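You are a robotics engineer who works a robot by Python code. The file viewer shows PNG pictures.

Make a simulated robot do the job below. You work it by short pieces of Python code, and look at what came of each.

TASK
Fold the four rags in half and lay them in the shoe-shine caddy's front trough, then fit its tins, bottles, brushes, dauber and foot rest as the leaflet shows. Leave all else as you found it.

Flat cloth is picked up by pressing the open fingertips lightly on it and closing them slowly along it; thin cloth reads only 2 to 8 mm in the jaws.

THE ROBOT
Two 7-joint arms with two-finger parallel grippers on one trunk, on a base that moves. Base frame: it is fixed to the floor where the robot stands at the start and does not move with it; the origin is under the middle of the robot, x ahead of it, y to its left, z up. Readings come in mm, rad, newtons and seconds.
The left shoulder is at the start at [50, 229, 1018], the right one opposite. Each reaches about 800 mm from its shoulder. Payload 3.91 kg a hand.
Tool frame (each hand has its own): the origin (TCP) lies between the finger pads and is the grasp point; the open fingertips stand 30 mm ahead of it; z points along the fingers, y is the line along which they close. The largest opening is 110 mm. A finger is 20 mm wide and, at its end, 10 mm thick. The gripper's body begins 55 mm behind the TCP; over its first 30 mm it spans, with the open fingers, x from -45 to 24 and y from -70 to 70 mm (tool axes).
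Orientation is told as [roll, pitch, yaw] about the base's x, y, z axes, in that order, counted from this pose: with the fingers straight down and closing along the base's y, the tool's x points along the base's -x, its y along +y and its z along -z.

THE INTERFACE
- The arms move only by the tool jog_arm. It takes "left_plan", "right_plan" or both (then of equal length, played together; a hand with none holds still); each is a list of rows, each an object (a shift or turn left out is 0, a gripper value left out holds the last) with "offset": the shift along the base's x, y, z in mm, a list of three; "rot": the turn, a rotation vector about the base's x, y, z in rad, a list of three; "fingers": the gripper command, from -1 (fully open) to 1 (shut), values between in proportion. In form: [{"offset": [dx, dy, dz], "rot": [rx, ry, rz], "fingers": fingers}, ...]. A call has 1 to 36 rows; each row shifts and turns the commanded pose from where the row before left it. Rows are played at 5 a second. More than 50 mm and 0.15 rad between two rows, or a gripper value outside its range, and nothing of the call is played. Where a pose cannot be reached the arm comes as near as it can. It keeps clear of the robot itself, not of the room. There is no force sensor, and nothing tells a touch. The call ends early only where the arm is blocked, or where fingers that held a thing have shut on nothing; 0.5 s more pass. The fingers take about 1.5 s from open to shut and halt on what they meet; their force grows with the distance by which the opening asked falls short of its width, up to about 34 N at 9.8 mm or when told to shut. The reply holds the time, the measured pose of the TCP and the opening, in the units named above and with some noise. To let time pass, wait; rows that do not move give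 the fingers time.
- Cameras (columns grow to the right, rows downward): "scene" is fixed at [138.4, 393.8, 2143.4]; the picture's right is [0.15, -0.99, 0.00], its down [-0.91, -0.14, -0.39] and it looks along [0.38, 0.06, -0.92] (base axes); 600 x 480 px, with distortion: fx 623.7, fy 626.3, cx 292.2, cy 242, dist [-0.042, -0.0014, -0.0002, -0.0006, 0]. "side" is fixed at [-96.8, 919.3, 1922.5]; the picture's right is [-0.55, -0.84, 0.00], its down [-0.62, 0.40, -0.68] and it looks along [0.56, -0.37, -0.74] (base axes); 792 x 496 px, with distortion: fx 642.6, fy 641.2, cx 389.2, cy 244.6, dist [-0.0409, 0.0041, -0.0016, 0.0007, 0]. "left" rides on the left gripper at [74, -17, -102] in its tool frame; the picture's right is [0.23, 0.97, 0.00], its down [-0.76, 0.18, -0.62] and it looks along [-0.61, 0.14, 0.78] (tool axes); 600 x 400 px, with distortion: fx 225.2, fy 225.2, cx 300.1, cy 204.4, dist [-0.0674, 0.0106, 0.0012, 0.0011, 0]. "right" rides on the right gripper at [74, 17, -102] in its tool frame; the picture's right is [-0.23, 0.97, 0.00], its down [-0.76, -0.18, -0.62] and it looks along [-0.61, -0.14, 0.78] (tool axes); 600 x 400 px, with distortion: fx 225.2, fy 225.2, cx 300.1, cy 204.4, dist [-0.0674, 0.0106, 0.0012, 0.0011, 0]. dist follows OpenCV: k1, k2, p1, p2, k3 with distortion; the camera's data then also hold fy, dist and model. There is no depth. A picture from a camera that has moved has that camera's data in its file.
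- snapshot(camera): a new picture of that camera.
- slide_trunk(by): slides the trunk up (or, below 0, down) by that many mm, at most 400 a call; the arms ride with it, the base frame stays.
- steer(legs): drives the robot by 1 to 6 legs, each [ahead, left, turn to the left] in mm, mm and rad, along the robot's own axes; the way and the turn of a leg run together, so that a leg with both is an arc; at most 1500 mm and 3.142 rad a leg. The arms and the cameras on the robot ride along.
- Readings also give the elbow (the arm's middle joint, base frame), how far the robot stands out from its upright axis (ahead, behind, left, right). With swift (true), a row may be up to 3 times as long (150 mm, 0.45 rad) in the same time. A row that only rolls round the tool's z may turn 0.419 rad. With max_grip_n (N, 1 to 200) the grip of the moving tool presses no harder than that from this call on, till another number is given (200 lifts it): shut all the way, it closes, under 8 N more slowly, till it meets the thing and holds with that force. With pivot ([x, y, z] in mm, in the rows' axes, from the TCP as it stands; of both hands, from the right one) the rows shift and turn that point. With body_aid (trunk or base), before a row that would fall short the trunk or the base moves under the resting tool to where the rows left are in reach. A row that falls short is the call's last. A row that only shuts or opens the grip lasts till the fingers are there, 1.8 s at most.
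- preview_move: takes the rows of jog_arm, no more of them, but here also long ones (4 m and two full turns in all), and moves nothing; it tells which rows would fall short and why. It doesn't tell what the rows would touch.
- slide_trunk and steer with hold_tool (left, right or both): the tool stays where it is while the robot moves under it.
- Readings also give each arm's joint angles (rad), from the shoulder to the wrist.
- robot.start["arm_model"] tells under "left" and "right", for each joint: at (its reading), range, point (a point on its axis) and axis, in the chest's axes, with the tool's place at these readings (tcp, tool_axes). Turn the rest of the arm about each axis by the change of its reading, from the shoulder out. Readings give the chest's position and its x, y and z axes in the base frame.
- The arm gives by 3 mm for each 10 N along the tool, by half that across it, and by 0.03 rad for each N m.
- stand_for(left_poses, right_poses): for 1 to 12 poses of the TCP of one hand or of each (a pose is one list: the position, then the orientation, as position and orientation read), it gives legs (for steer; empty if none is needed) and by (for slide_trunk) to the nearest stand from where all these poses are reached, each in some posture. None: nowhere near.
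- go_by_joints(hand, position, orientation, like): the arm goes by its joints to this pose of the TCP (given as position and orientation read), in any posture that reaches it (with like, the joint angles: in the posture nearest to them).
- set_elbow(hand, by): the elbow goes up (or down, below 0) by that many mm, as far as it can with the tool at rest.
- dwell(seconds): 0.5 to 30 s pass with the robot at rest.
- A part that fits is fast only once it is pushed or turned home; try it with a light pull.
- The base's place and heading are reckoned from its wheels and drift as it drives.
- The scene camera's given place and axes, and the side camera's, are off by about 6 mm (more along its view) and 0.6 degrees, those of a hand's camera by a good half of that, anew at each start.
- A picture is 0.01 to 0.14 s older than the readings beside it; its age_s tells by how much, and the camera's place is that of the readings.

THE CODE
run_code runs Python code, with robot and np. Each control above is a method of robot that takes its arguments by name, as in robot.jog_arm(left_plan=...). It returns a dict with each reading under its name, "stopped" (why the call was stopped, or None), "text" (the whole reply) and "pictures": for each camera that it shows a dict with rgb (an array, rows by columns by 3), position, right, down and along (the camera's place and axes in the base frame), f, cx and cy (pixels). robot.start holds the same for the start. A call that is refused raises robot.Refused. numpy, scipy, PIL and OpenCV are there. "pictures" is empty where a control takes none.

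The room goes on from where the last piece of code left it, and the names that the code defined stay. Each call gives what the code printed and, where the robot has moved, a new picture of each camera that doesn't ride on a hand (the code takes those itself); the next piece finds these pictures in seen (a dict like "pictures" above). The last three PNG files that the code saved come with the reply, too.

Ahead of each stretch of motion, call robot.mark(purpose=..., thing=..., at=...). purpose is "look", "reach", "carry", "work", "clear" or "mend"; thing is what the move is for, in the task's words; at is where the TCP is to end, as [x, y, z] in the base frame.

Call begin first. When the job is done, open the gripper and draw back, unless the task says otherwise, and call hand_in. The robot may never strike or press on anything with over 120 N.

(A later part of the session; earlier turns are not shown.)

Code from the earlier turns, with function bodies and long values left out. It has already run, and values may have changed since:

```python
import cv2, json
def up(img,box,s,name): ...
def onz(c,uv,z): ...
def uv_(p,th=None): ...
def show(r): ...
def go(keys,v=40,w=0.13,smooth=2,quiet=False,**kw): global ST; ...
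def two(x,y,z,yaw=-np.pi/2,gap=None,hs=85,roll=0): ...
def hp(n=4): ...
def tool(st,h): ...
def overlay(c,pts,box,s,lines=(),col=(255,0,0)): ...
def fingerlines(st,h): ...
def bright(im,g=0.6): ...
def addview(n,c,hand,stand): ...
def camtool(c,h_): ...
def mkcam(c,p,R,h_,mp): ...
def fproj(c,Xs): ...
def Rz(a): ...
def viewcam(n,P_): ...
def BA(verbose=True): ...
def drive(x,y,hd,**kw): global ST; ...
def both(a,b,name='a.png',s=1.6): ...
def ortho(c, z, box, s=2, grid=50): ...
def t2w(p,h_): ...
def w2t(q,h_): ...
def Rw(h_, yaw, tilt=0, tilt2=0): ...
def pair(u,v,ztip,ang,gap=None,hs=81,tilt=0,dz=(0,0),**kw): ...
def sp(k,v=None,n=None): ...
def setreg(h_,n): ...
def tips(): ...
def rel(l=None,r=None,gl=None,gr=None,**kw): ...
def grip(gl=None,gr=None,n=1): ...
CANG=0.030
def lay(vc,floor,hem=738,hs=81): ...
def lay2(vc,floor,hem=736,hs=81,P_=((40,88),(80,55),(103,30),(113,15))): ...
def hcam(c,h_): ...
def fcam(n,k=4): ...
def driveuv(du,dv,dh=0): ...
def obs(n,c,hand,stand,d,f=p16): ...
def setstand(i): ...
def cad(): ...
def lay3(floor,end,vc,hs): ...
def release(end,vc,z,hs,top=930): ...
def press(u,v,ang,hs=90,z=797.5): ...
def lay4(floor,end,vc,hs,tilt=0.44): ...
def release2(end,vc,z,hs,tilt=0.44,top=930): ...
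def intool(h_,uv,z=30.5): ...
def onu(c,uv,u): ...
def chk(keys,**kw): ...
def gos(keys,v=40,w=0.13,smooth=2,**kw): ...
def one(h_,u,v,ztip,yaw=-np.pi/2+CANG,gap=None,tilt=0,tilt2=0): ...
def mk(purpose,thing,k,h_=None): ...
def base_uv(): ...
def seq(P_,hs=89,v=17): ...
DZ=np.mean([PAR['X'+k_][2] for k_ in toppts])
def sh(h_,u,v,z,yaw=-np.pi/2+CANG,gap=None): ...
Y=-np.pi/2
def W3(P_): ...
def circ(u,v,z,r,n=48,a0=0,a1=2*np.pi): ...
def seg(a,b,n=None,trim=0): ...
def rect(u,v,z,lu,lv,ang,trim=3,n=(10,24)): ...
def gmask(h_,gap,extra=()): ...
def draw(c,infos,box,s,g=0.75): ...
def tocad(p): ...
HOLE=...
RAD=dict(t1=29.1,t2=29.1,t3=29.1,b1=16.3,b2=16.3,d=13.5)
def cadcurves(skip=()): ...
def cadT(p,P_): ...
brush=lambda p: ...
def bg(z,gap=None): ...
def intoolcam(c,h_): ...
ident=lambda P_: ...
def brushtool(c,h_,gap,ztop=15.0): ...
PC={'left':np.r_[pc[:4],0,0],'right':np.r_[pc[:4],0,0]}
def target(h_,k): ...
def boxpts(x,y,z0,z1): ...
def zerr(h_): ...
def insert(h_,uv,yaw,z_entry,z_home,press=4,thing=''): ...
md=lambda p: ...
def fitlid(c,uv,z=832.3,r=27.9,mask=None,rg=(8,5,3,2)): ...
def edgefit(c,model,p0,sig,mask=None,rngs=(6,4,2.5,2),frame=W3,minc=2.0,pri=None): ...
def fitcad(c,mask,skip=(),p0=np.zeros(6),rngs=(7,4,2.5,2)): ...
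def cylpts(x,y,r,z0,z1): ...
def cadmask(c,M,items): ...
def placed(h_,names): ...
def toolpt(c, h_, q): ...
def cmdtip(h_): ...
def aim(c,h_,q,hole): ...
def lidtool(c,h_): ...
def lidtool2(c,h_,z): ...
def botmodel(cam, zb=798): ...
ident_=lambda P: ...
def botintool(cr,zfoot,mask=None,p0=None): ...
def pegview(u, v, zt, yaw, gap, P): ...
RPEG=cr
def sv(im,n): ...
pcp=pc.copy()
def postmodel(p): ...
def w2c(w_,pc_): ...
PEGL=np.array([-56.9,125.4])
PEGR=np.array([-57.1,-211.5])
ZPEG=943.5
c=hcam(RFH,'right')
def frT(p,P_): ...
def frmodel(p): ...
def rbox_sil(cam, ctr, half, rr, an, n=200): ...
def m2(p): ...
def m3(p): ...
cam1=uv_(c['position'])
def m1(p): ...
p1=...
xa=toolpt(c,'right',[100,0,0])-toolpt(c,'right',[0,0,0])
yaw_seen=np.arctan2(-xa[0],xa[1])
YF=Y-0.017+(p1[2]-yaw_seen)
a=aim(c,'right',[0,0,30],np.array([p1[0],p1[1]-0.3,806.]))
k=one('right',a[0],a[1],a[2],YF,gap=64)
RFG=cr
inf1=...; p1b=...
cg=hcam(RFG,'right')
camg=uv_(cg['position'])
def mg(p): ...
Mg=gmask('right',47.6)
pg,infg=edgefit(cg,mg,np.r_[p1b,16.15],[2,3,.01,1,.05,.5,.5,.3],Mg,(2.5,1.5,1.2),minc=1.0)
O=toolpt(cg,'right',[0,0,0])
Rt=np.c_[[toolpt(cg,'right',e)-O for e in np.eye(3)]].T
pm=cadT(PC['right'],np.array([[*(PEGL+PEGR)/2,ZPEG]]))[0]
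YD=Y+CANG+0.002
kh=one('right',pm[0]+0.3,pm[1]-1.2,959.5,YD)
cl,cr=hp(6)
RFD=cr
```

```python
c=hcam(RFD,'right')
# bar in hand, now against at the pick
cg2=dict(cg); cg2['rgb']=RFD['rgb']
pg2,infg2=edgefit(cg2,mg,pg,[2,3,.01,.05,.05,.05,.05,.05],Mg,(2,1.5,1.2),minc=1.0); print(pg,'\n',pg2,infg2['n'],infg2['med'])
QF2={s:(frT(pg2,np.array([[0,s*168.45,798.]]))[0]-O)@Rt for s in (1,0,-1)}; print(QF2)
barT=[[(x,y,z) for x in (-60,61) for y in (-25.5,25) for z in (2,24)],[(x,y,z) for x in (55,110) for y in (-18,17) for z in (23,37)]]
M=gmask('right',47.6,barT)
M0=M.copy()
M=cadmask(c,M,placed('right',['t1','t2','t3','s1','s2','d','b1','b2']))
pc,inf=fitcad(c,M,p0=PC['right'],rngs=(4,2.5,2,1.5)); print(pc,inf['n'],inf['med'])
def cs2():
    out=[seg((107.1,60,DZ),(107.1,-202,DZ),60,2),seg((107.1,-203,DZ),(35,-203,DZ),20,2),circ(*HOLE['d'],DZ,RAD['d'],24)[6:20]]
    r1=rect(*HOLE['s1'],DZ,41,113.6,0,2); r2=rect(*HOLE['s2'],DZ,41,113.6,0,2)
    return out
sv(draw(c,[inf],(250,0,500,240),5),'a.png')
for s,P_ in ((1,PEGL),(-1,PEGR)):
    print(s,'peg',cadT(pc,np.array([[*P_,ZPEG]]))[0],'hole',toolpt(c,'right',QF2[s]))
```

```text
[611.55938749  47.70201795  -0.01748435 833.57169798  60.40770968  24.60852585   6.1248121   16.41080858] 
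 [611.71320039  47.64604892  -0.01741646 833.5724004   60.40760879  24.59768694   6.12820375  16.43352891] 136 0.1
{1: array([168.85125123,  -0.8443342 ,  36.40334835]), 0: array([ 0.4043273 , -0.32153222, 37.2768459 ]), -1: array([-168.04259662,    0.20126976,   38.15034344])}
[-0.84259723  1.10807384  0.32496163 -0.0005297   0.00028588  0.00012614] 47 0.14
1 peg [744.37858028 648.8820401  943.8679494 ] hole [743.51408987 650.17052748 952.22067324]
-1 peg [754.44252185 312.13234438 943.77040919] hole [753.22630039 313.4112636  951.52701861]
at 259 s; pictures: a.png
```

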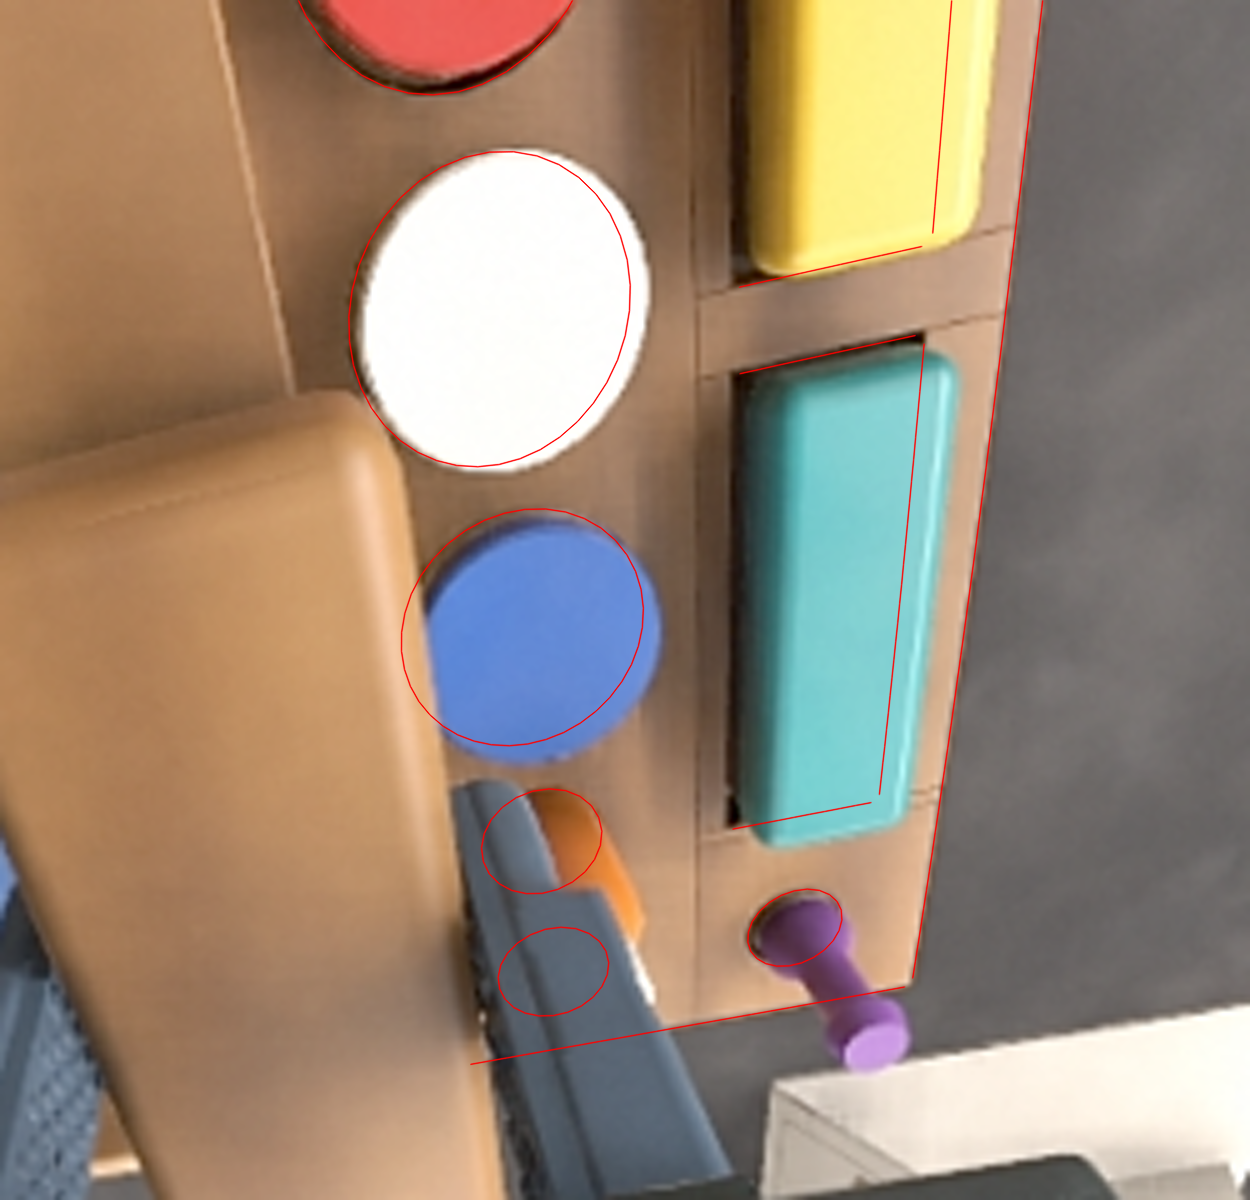

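```python
cP=hcam(RPEG,'right')
print('front rim from RPEG',[w2c(uv_(onz(cP,px_,845.8)),pcp) for px_ in [(150.5,154),(90,75.5),(45,20)]])
pr_,infr=edgefit(cP,lambda p:[cadT(pcp,seg((p[0],-198,845.6),(p[0]+p[1],-120,845.6),20))],[-193,0],[8,1],None,(8,4,2,1.5),minc=2); print(pr_,infr['med'])
sv(draw(cP,[infr],(0,0,200,170),4),'b.png')
XF=pr_[0]+pr_[1]/2
def cs3():
    x1,y1=HOLE['s1']; x2,y2=HOLE['s2']
    return [seg((107.1,60,DZ),(107.1,-200,DZ),50,2),seg((107.1,-203,DZ),(45,-203,DZ),8,2)[:3],seg((70,-203,DZ),(35,-203,DZ),10,2),
     circ(*HOLE['d'],DZ,RAD['d'],14,1.5,3.6),circ(*HOLE['t1'],DZ,RAD['t1'],20,3.7,5.3),circ(*HOLE['t3'],DZ,RAD['t3'],12,1.7,2.7),
     seg((x2-18,y2+56.8,DZ),(x2+18,y2+56.8,DZ),10),seg((x2-20.5,y2+52,DZ),(x2-20.5,y2-52,DZ),22),seg((x1-20.5,y1,DZ),(x1-20.5,y1-52,DZ),12),
     seg((XF,80,845.6),(XF,-190,845.6),50)]
for sg in ([6,6,2,.01,.004,.004],[6,6,2,.01,.001,.001]):
    pc3,inf3=edgefit(c,lambda p:[cadT(p,a_) for a_ in cs3()],pc,sg,M0,(1.5,1.2,1.0),minc=1.5); print(pc3,inf3['n'],inf3['med'])
    for s,P_ in ((1,PEGL),(-1,PEGR)):
        print(s,'peg',cadT(pc3,np.array([[*P_,ZPEG]]))[0],'hole',toolpt(c,'right',QF2[s]))
sv(draw(c,[inf3],(60,0,480,250),3.5),'a.png')
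```

```text
front rim from RPEG [array([-222.3475496 , -203.34571358,  845.57225063]), array([-218.72705512, -105.14648608,  845.57225063]), array([-218.66208982,  -53.24970339,  845.57225063])]
[-186.33187751   -0.03459138] 0.18
[-0.47941473  1.09149777 -0.24828113 -0.00091937 -0.00078699  0.00004168] 152 0.2
1 peg [744.77978594 649.01789947 943.15691146] hole [743.51408987 650.17052748 952.22067324]
-1 peg [754.71251879 312.26439793 943.42152057] hole [753.22630039 313.4112636  951.52701861]
[-0.52465816  1.08305594 -0.10877235 -0.00065992  0.00014352  0.00012173] 152 0.21
1 peg [744.71208472 648.88202243 943.41635396] hole [743.51408987 650.17052748 952.22067324]
-1 peg [754.73217976 312.13100872 943.36680252] hole [753.22630039 313.4112636  951.52701861]
at 259 s; pictures: b.png, a.png
```

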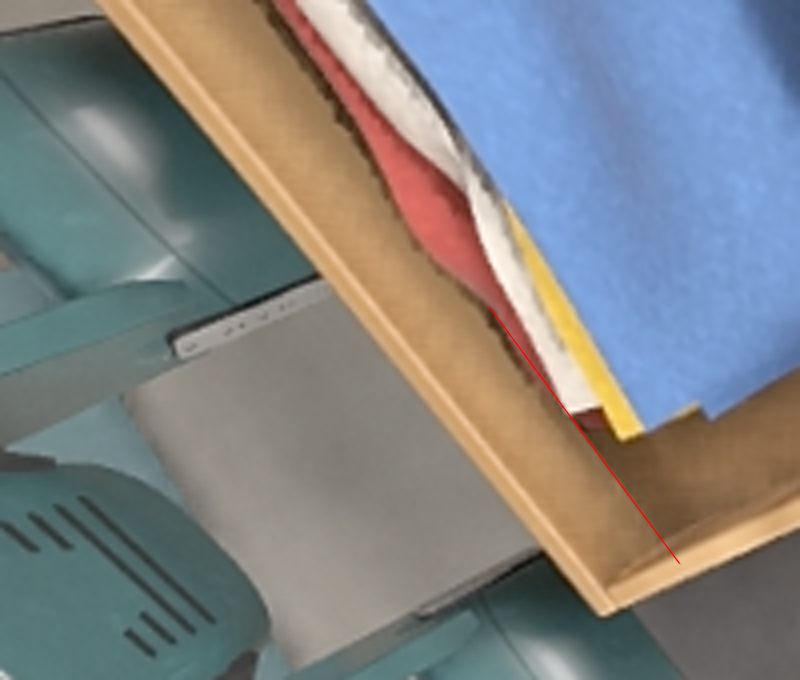

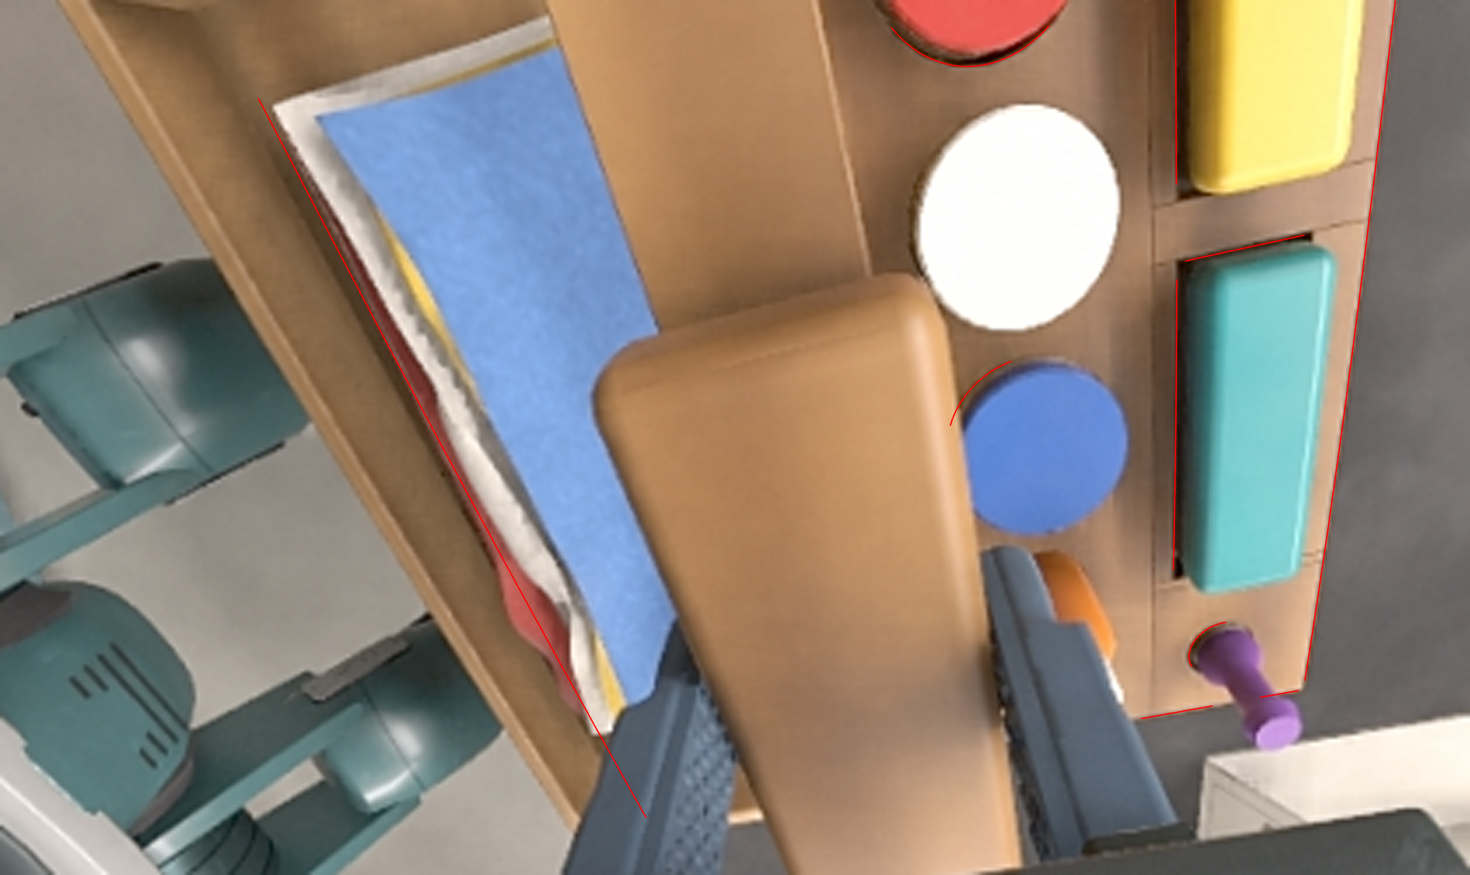

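```python
pr_,infr=edgefit(cP,lambda p:[cadT(pcp,seg((p[0],-198,845.6),(p[0]+p[1],-60,845.6),30))],[-222,0],[3,1],None,(2,1.5,1.2),minc=2); print(pr_,infr['med'])
sv(draw(cP,[infr],(0,0,200,170),4),'b.png')
XF=pr_[0]+pr_[1]/2
for sg in ([6,6,2,.01,.004,.004],[6,6,2,.01,.001,.001]):
    pc3,inf3=edgefit(c,lambda p:[cadT(p,a_) for a_ in cs3()],pc,sg,M0,(1.5,1.2,1.0),minc=1.5); print(pc3,inf3['n'],inf3['med'])
    for s,P_ in ((1,PEGL),(-1,PEGR)):
        print(s,'peg',cadT(pc3,np.array([[*P_,ZPEG]]))[0],'hole',toolpt(c,'right',QF2[s]))
sv(draw(c,[inf3],(60,0,480,250),3.5),'a.png')
```

```text
[-222.91470375    0.10669041] 0.1
[-0.60442054  1.12820411  0.21432954 -0.00112581 -0.00079693  0.0022029 ] 175 0.16
1 peg [744.93985357 649.06836663 943.74900507] hole [743.51408987 650.17052748 952.22067324]
-1 peg [754.80333249 312.31281589 943.99564626] hole [753.22630039 313.4112636  951.52701861]
[-0.72859893  1.1477662   0.37844613 -0.00112069  0.00014982  0.00044854] 175 0.17
1 peg [744.60435861 648.97392062 943.92414764] hole [743.51408987 650.17052748 952.22067324]
-1 peg [754.46927895 312.21832626 943.86927086] hole [753.22630039 313.4112636  951.52701861]
at 259 s; pictures: b.png, a.png
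```

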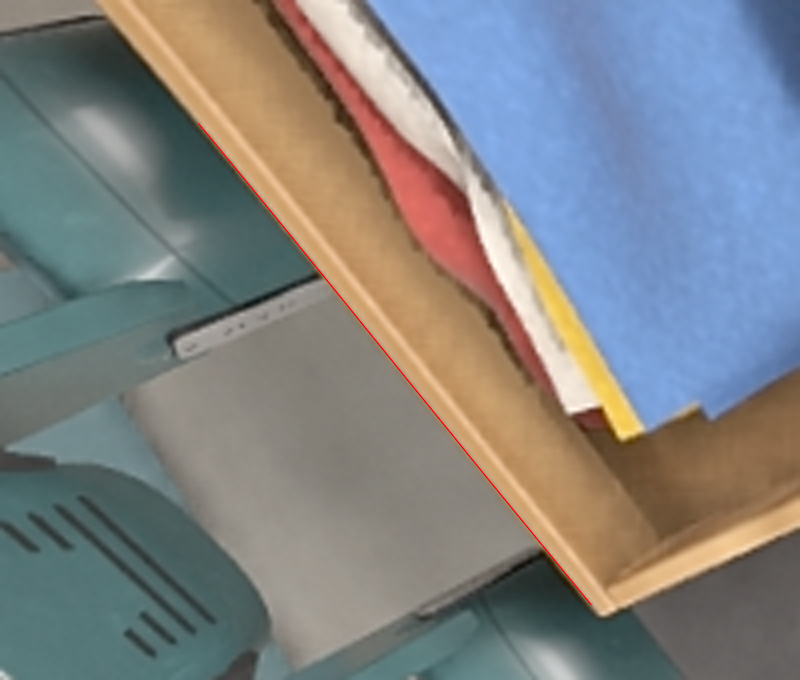

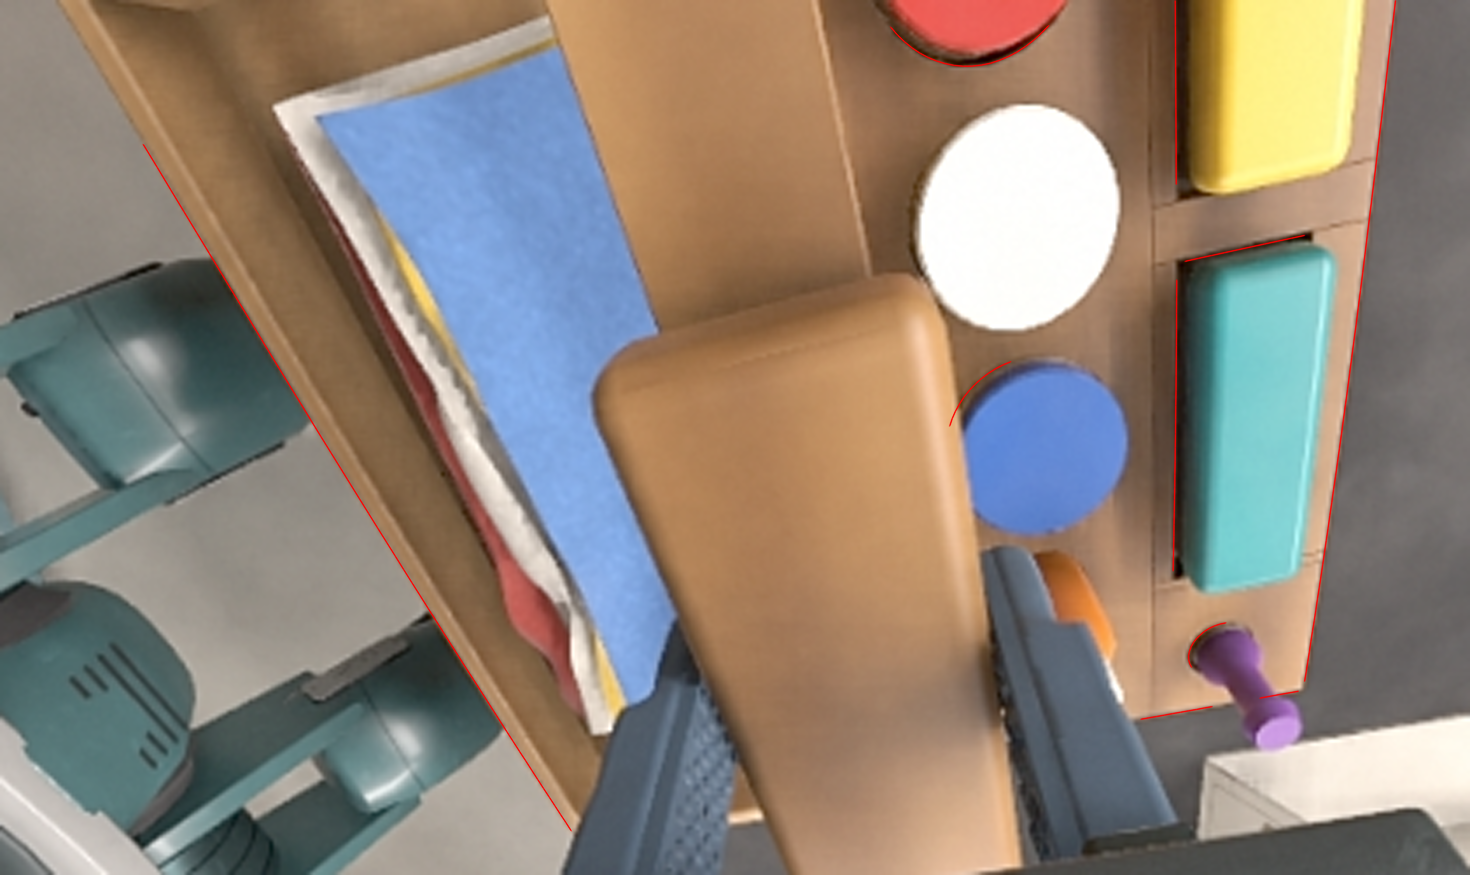

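```python
PC['right']=np.r_[pc3[:4],0,0]
t0=cmdtip('right'); af=t0+[1.2,-1.15,0]; print(t0,af)
r=gos([sp(one('right',af[0],af[1],af[2]-3,YD),n=2),sp(one('right',af[0],af[1],af[2]-16,YD),3.5)],smooth=1)
tips(); print(zerr('right'))
def barcheck():
    cl,cr=hp(4); c=hcam(cr,'right'); cg2=dict(cg); cg2['rgb']=cr['rgb']
    pg2,infg2=edgefit(cg2,mg,pg,[2,3,.01,.05,.05,.05,.05,.05],Mg,(2,1.5,1.2),minc=1.0); print('bar in hand',np.round(pg2-pg,3)[:3],infg2['med'])
    pc3,inf3=edgefit(c,lambda p:[cadT(p,a_) for a_ in cs3()],PC['right'],[6,6,2,.01,.001,.001],M0,(2.5,1.5,1.0),minc=1.5); print('caddy',pc3,inf3['med'])
    for s,P_ in ((1,PEGL),(-1,PEGR)):
        print(s,'peg',cadT(pc3,np.array([[*P_,ZPEG]]))[0],'hole',toolpt(c,'right',QF2[s]))
    return cl,cr
cl,cr=barcheck()
S_=robot.snapshot(camera='side'); 
print(type(S_),list(S_.keys()))
```

```text
[747.90083646 480.07242979 959.5       ] [749.10083646 478.92242979 959.5       ]
7 rows: every row is in reach
t 260.4 stopped None base [218.3, 458.1, 0.263] chest [214.7, 459.5, 1136.1]
left [472.6, 1009.7, 1018.0] [-0.002, 0.004, -1.288] gap 64.4 err [-0.1 -0.1 -0.2] q [ 1.54  1.45 -1.31  1.76  1.61 -1.8  -1.24] elb [ 180. 1003. 1139.]
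right [602.3, 647.9, 970.9] [0.003, -0.002, -1.286] gap 47.6 err [ 1.1  0.6 -0.5] q [ 1.71  0.   -1.66  1.43 -1.42  1.5  -0.18] elb [ 614.  348. 1178.]
left tip [713.8 860.7 985.5]
right tip [750.4 479.1 943. ]
-0.4583829399618935
bar in hand [ 0.156 -0.059  0.   ] 0.1
caddy [-1.04128302  1.75189606  0.06879543 -0.00041209 -0.0004757   0.00041748] 0.19
1 peg [744.20032963 649.61016856 943.53531872] hole [744.68903631 649.11990785 936.21396926]
-1 peg [754.30391435 312.86168193 943.691292  ] hole [754.37780278 312.35934088 935.9724355 ]
<class 'dict'> ['stopped', 'text', 'taken', 'pictures']
at 260 s; pictures: scene, side
```

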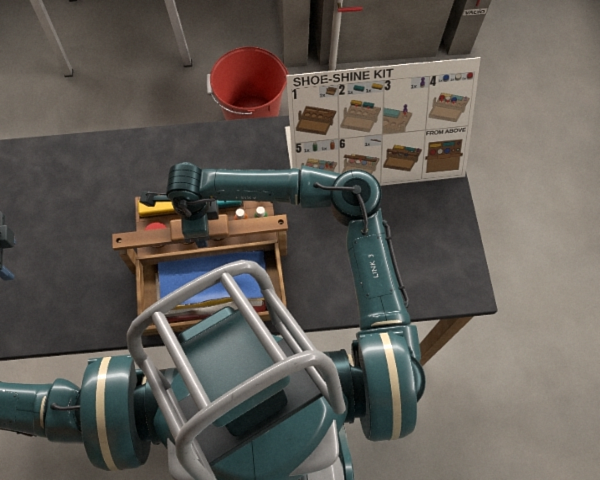

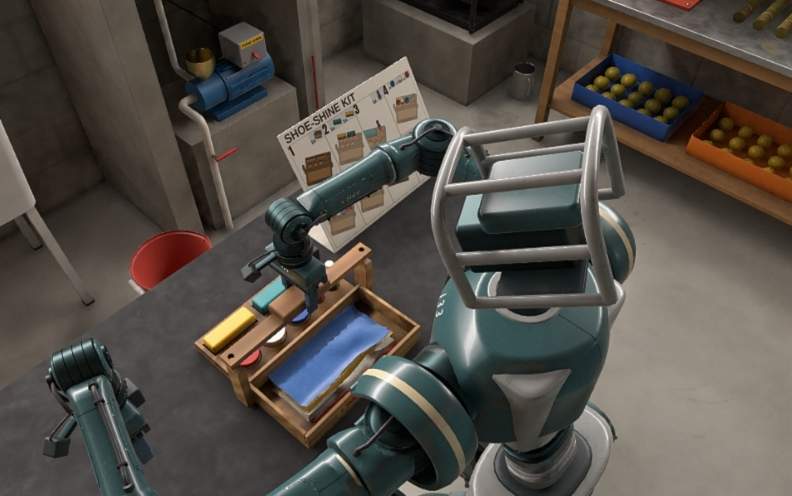

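```python
mk('work','foot rest',one('right',af[0],af[1],930,YD),'right')
af=af+[-0.2,0.3,0]
r=gos([sp(one('right',af[0],af[1],926,YD),4)],smooth=1)
tips(); print(zerr('right'))
cl,cr=barcheck()
def sidecrop(n=4):
    im=np.mean([robot.snapshot(camera='side')['pictures']['side']['rgb'].astype(float) for _ in range(n)],0).astype(np.uint8); return im
im=sidecrop(); up(im,(180,210,440,460),5,'a.png')
```

```text
6 rows: every row is in reach
t 261.7 stopped None base [218.3, 458.1, 0.263] chest [214.5, 459.7, 1136.2]
left [472.4, 1009.8, 1018.1] [0.0, 0.004, -1.286] gap 64.4 err [-0.3  0.  -0.1] q [ 1.54  1.45 -1.31  1.76  1.61 -1.8  -1.24] elb [ 180. 1004. 1140.]
right [601.8, 647.8, 955.7] [0.004, -0.009, -1.283] gap 47.6 err [0.9 0.2 1.8] q [ 1.69 -0.   -1.68  1.43 -1.44  1.49 -0.18] elb [ 614.  350. 1171.]
left tip [713.7 860.8 985.6]
right tip [749.9 479.  927.8]
1.8416170600379473
bar in hand [ 0.141 -0.072 -0.   ] 0.1
caddy [-1.07881013  1.55363104  0.23744323 -0.00082434 -0.00042283  0.00023963] 0.2
1 peg [744.19240949 649.43057155 943.69969164] hole [743.91617642 648.82865278 919.5460783 ]
-1 peg [754.15715497 312.6779409  943.83969338] hole [754.22268001 312.09289628 921.64757247]
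at 262 s; pictures: scene, side, a.png
```

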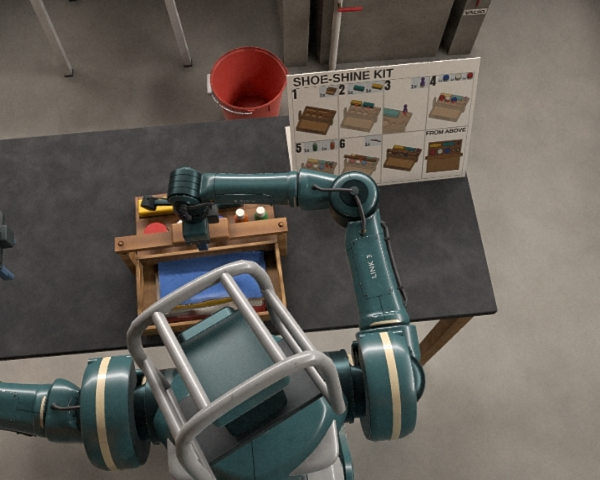

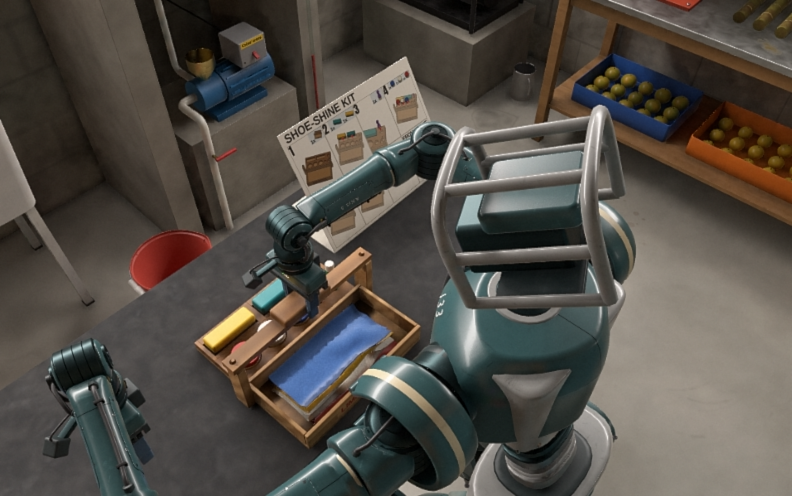

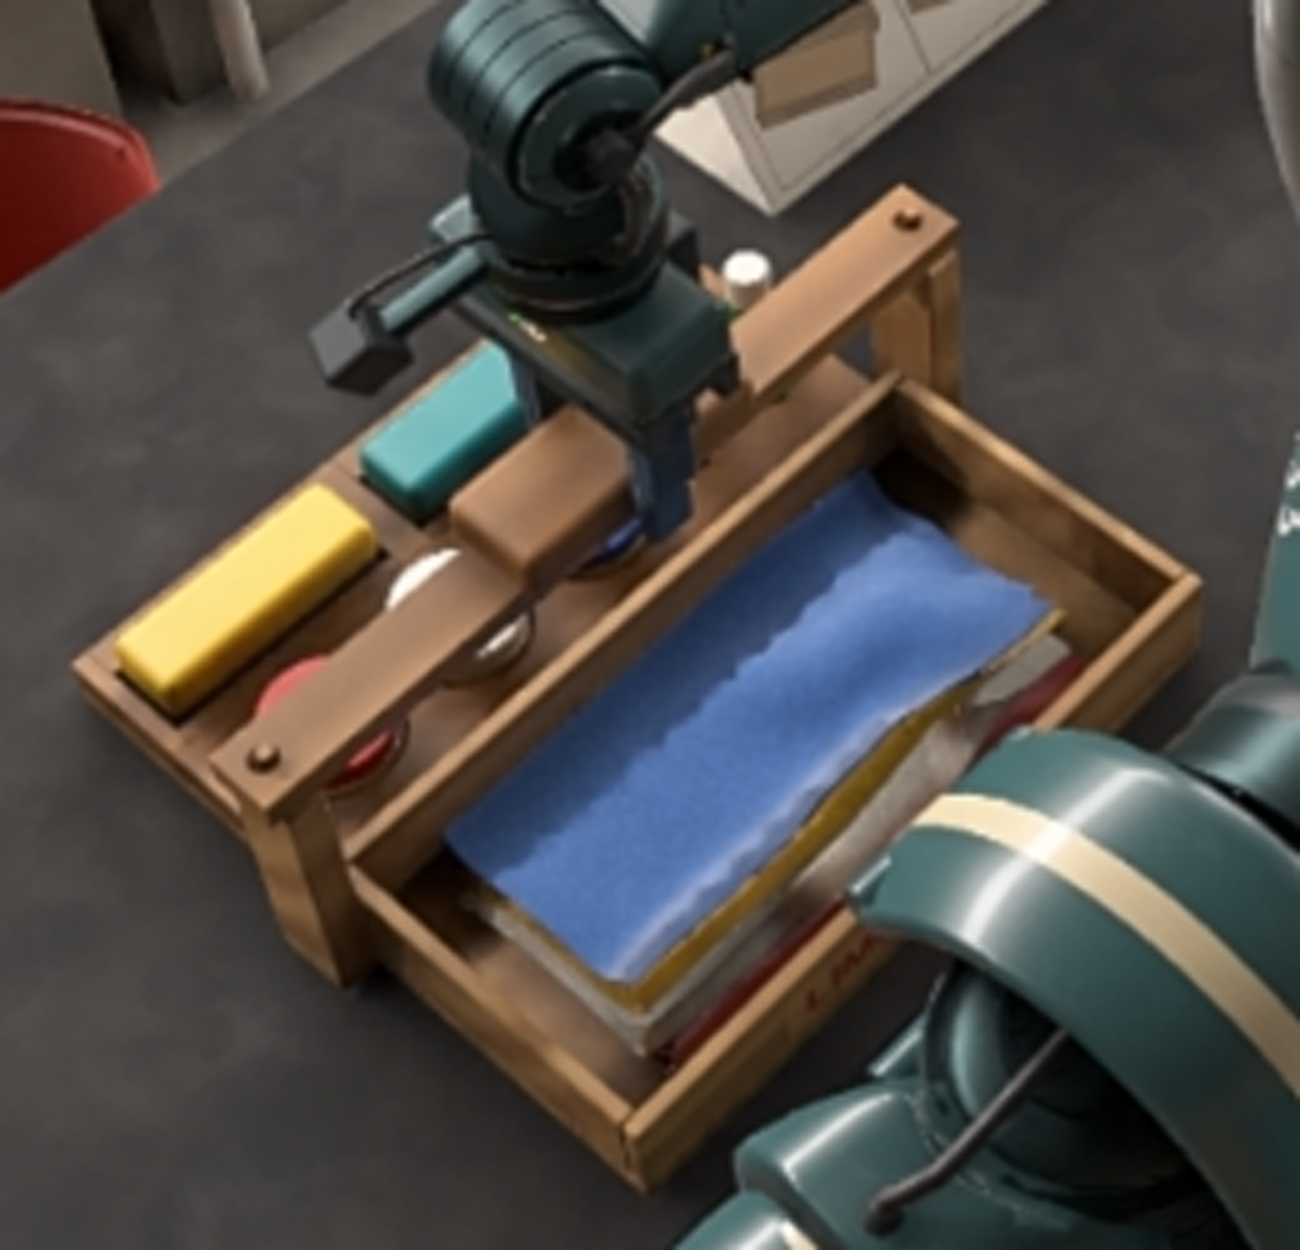

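```python
for z in (920,914):
    r=gos([sp(one('right',af[0],af[1],z,YD),3)],smooth=1)
    tips(); print('zerr',zerr('right'))
    cl,cr=barcheck()
im=sidecrop(); up(im,(180,210,440,460),5,'a.png')
```

```text
3 rows: every row is in reach
t 262.4 stopped None base [218.3, 458.0, 0.263] chest [214.0, 459.1, 1136.3]
left [472.2, 1009.5, 1018.2] [0.0, 0.004, -1.288] gap 64.4 err [-0.5 -0.3  0. ] q [ 1.54  1.45 -1.31  1.76  1.61 -1.8  -1.24] elb [ 180. 1003. 1140.]
right [601.8, 647.8, 955.6] [0.004, -0.007, -1.283] gap 47.6 err [0.9 0.2 7.7] q [ 1.69 -0.   -1.68  1.43 -1.44  1.48 -0.18] elb [ 614.  350. 1170.]
left tip [713.5 860.6 985.7]
right tip [749.9 479.  927.7]
zerr 7.741617060037925
bar in hand [ 0.143 -0.058 -0.001] 0.07
caddy [-1.06231391  1.64973147  0.18494228 -0.00061398 -0.00040538  0.00031654] 0.18
1 peg [744.19213589 649.51181512 943.65402558] hole [743.90887038 648.9537372  919.79120169]
-1 peg [754.22772398 312.76128551 943.78735923] hole [754.28985643 312.21732038 921.35027629]
3 rows: every row is in reach
t 263.1 stopped None base [218.3, 458.0, 0.263] chest [213.5, 459.0, 1136.3]
left [471.7, 1009.1, 1018.8] [0.001, 0.003, -1.288] gap 64.4 err [-1.  -0.7  0.6] q [ 1.54  1.45 -1.31  1.76  1.61 -1.8  -1.24] elb [ 180. 1003. 1140.]
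right [601.8, 647.8, 955.5] [0.005, -0.002, -1.283] gap 47.6 err [ 0.9  0.2 13.6] q [ 1.68 -0.   -1.68  1.43 -1.45  1.48 -0.18] elb [ 614.  349. 1169.]
left tip [712.9 860.3 986.3]
right tip [749.9 479.2 927.6]
zerr 13.641617060037902
bar in hand [ 0.095 -0.068 -0.003] 0.14
caddy [-0.87691968  1.66602156  0.29569632 -0.00101922 -0.00027407  0.00030901] 0.2
1 peg [744.42672622 649.53692454 943.78053662] hole [743.84040516 649.15106447 920.86303359]
-1 peg [754.32584033 312.78234093 943.86977257] hole [754.51297879 312.42065579 920.2816179 ]
at 263 s; pictures: scene, side, a.png
```

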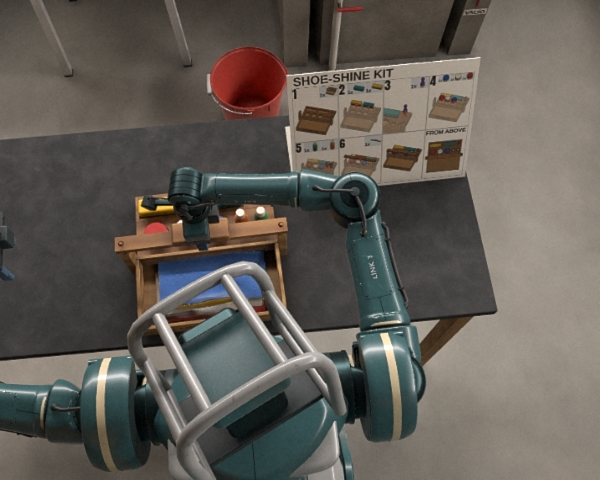

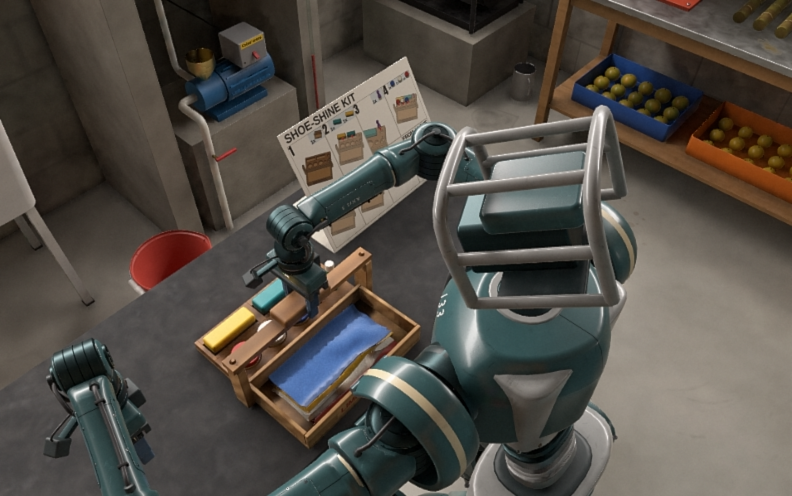

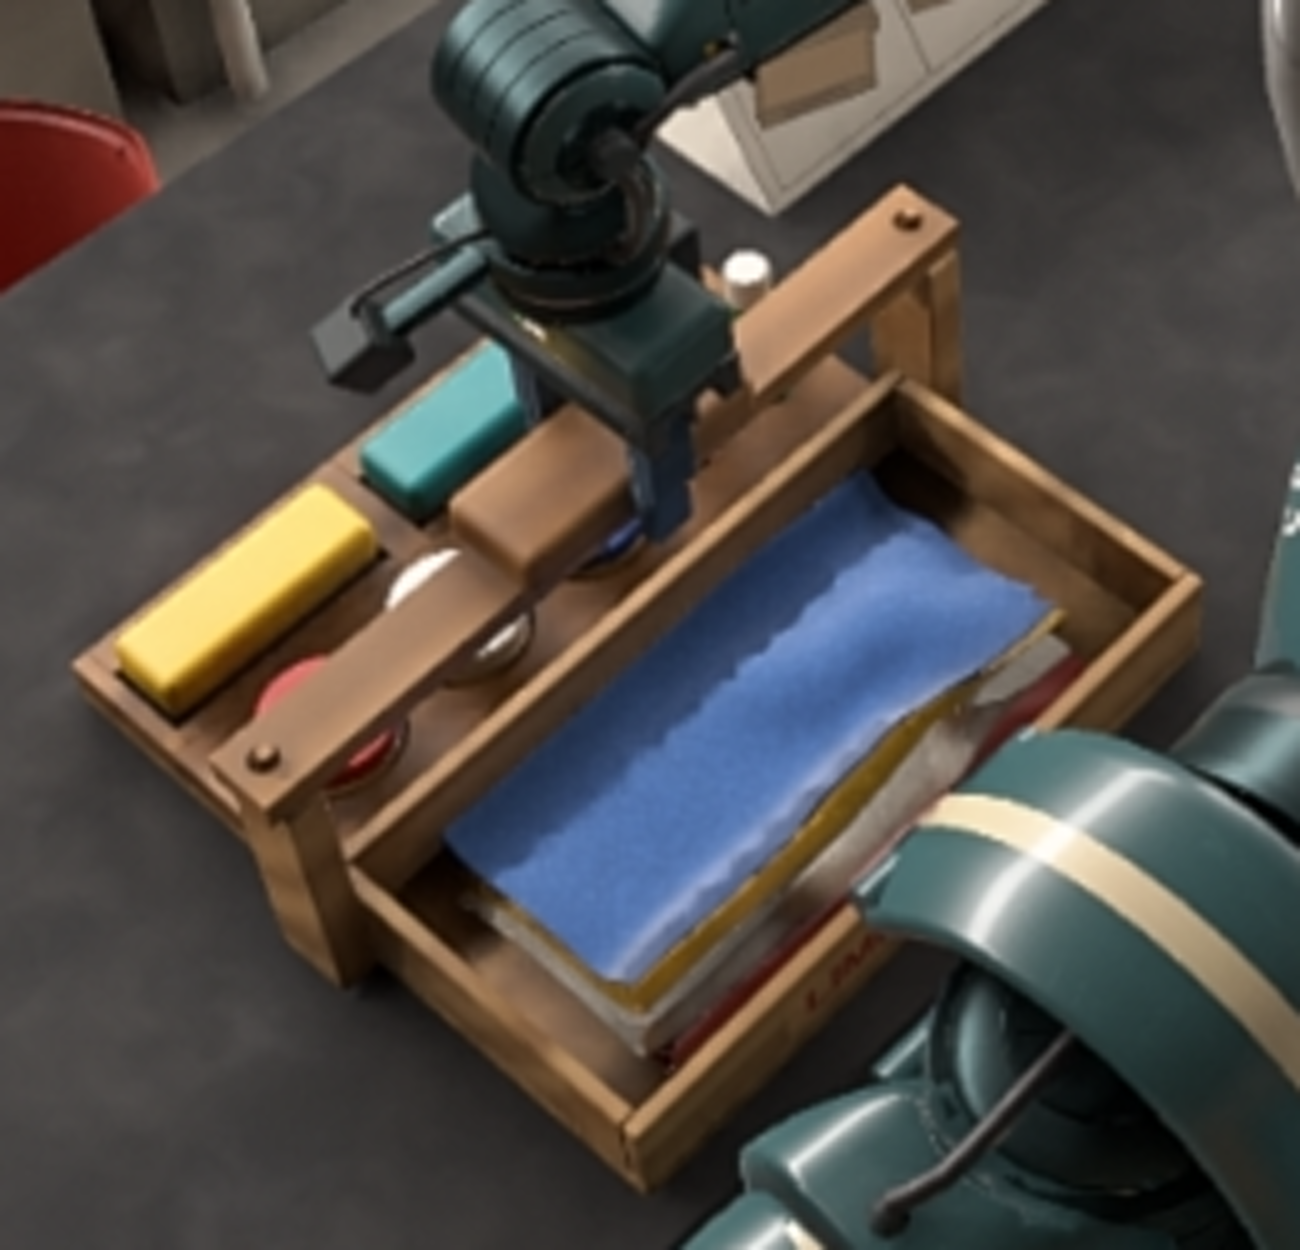

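```python
r=gos([sp(one('right',af[0],af[1],927,YD),5),sp(one('right',af[0],af[1],931,YD),2)],smooth=1)
tips(); print('zerr',zerr('right'))
cl,cr=barcheck()
```

```text
6 rows: every row is in reach
t 264.5 stopped None base [218.3, 458.1, 0.263] chest [214.9, 459.7, 1136.0]
left [472.7, 1009.8, 1018.4] [0.0, 0.003, -1.286] gap 64.4 err [0.  0.  0.2] q [ 1.54  1.45 -1.31  1.76  1.61 -1.8  -1.24] elb [ 180. 1004. 1139.]
right [601.7, 648.0, 958.4] [0.003, -0.002, -1.285] gap 47.6 err [ 0.8  0.4 -0.5] q [ 1.69  0.   -1.68  1.44 -1.44  1.48 -0.18] elb [ 614.  349. 1171.]
left tip [714.  860.7 985.9]
right tip [749.8 479.4 930.5]
zerr -0.45838293996212087
bar in hand [ 0.086 -0.091 -0.003] 0.13
caddy [-1.11125676  1.36627722  0.63014879 -0.00107793 -0.00054297  0.00022235] 0.19
1 peg [744.189239   649.27301574 944.07647425] hole [743.71507582 649.05869918 923.65045354]
-1 peg [754.06858819 312.51788834 944.25712664] hole [754.0264483  312.31676548 923.25588467]
at 265 s; pictures: scene, side
```

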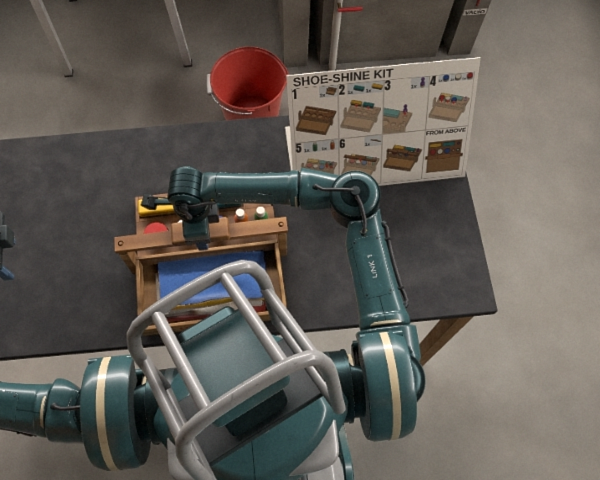

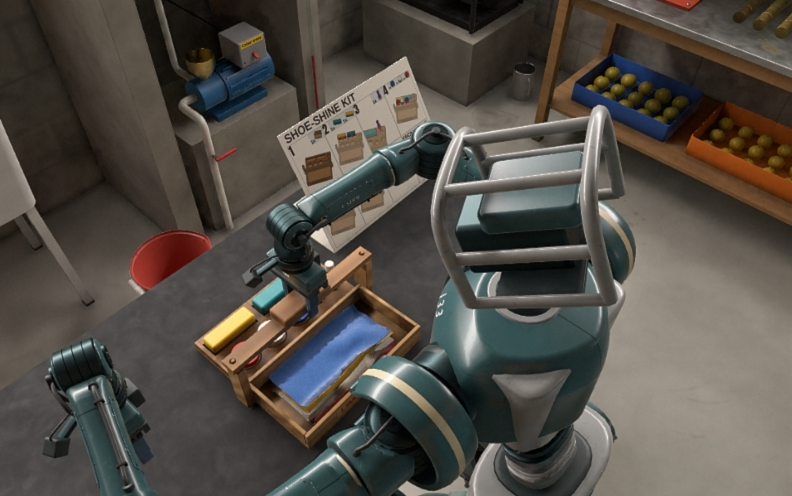

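```python
r=gos([sp(one('right',af[0],af[1],926,YD),3),grip(n=1)],smooth=1)
print('zerr',zerr('right'))
kc=one('right',720,150,1010,YD,gap=80)
mk('clear','foot rest',kc,'right')
go([grip(gr=72)],quiet=True)
r=gos([sp(one('right',af[0],af[1],985,YD,gap=76),v=22),one('right',750,440,1015,YD,gap=80)],v=35)
tips()
cl,cr=hp(6); RE1=cr
sv(cv2.resize(cr['rgb'],None,fx=2.5,fy=2.5,interpolation=cv2.INTER_CUBIC),'a.png')
```

```text
4 rows: every row is in reach
t 265.4 stopped None base [218.3, 458.1, 0.263] chest [214.8, 459.6, 1136.2]
left [472.5, 1009.7, 1018.2] [0.0, 0.003, -1.288] gap 64.4 err [-0.2 -0.1  0. ] q [ 1.54  1.45 -1.31  1.76  1.61 -1.8  -1.24] elb [ 180. 1004. 1140.]
right [601.7, 647.8, 955.5] [0.005, 0.0, -1.283] gap 47.6 err [0.8 0.2 1.6] q [ 1.69  0.   -1.68  1.44 -1.45  1.48 -0.18] elb [ 615.  348. 1170.]
zerr 1.6416170600379019
7 rows: every row is in reach
t 268.9 stopped None base [218.3, 458.1, 0.263] chest [214.9, 459.7, 1136.1]
left [472.6, 1009.8, 1018.0] [-0.002, 0.004, -1.287] gap 64.4 err [-0.1  0.  -0.2] q [ 1.54  1.45 -1.31  1.76  1.61 -1.8  -1.24] elb [ 180. 1004. 1139.]
right [613.2, 610.8, 1042.3] [-0.002, 0.001, -1.285] gap 79.6 err [ 1.4  0.9 -0.6] q [ 1.82  0.12 -1.56  1.5  -1.33  1.62 -0.21] elb [ 617.  311. 1212.]
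left tip [713.9 860.8 985.5]
right tip [ 751.5  440.6 1014.4]
at 269 s; pictures: scene, side, a.png
```

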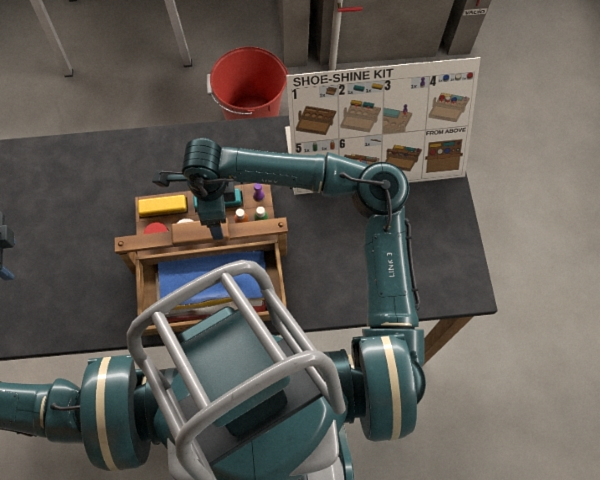

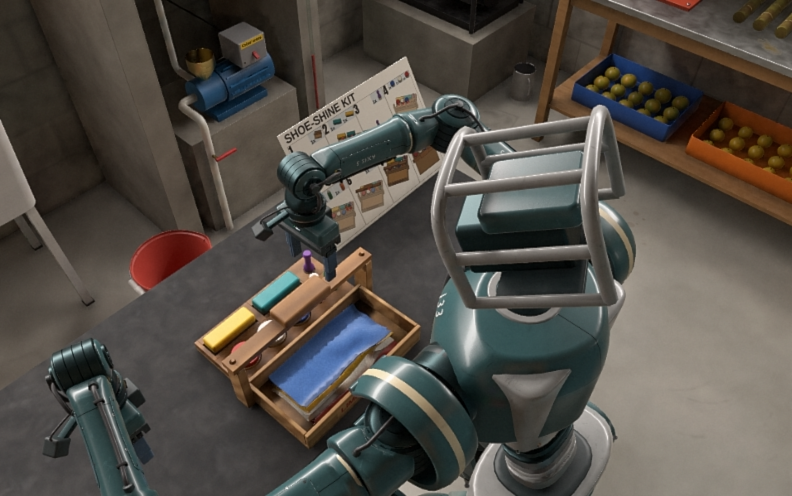

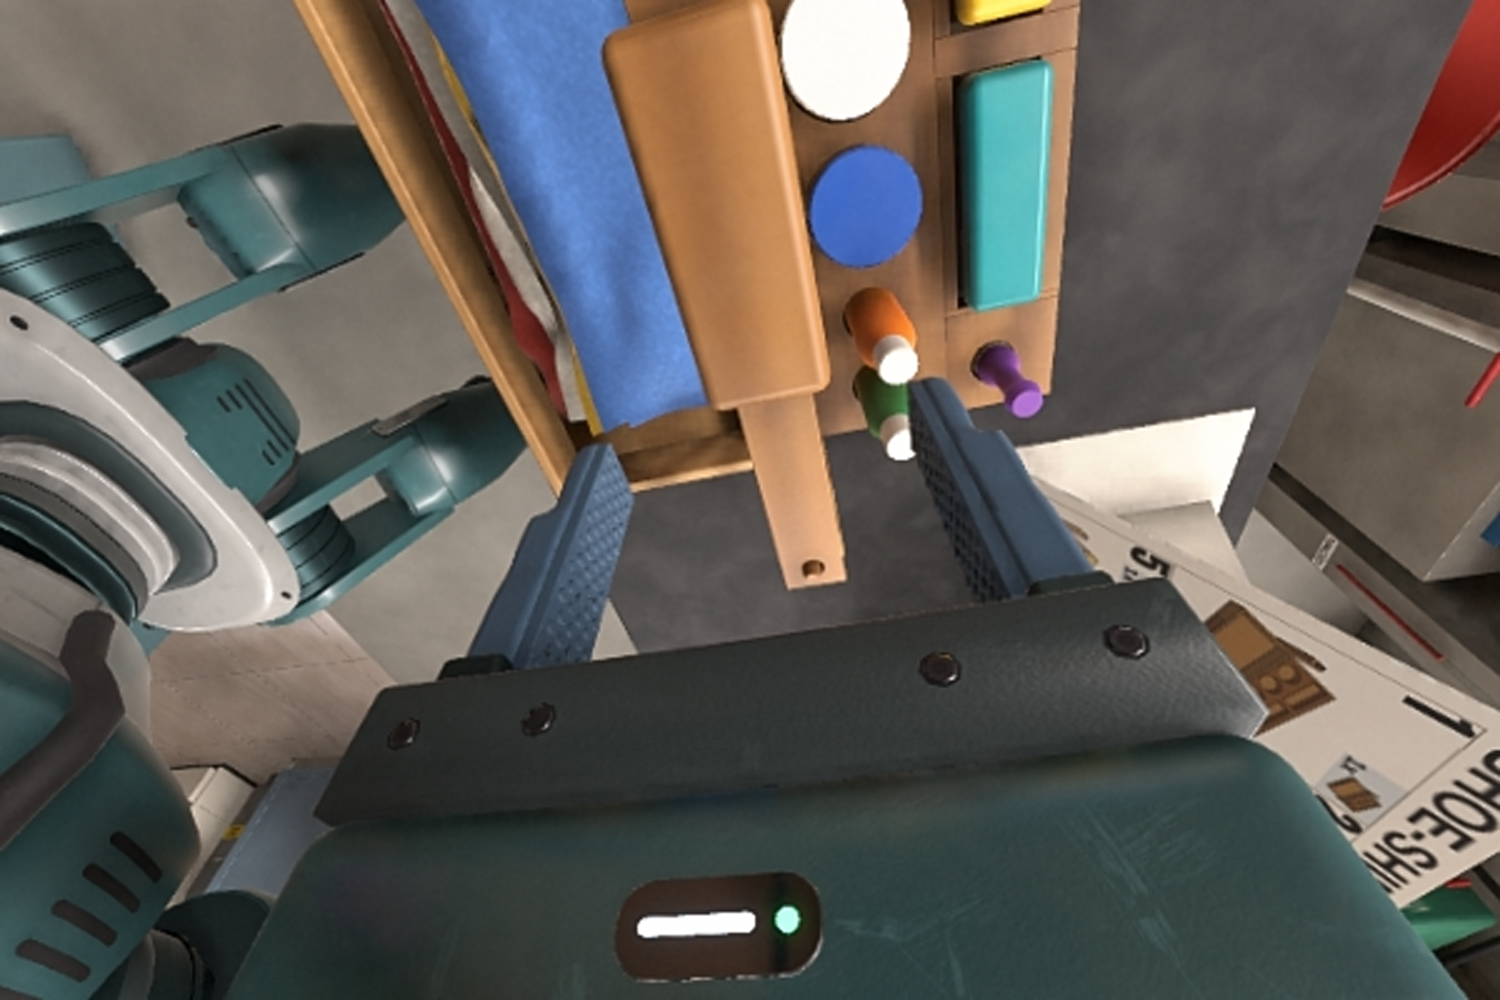

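```python
r=gos([one('right',745,300,1025,YD,gap=80),one('right',720,150,1020,YD,gap=80)],v=45)
tips()
im=sidecrop(8); up(im,(180,210,440,460),5.5,'a.png')
sc=np.mean([robot.snapshot(camera='scene')['pictures']['scene']['rgb'].astype(float) for _ in range(8)],0).astype(np.uint8)
up(sc,(100,45,500,345),4,'b.png')
up(im,(215,340,275,415),14,'c.png')
```

```text
10 rows: every row is in reach
t 271.3 stopped None base [218.3, 458.1, 0.263] chest [214.9, 459.7, 1138.3]
left [472.6, 1009.9, 1018.0] [0.0, 0.004, -1.288] gap 64.4 err [-0.1  0.1 -0.2] q [ 1.55  1.46 -1.33  1.76  1.61 -1.79 -1.24] elb [ 180. 1003. 1142.]
right [656.4, 322.3, 1046.8] [-0.005, 0.003, -1.285] gap 79.6 err [ 0.9  0.7 -1.1] q [ 1.84  1.04 -1.56  2.03 -1.33  1.73 -0.59] elb [ 550.   46. 1185.]
left tip [714.  860.9 985.5]
right tip [ 720.8  150.5 1018.9]
at 271 s; pictures: scene, side, a.png, b.png, c.png
```

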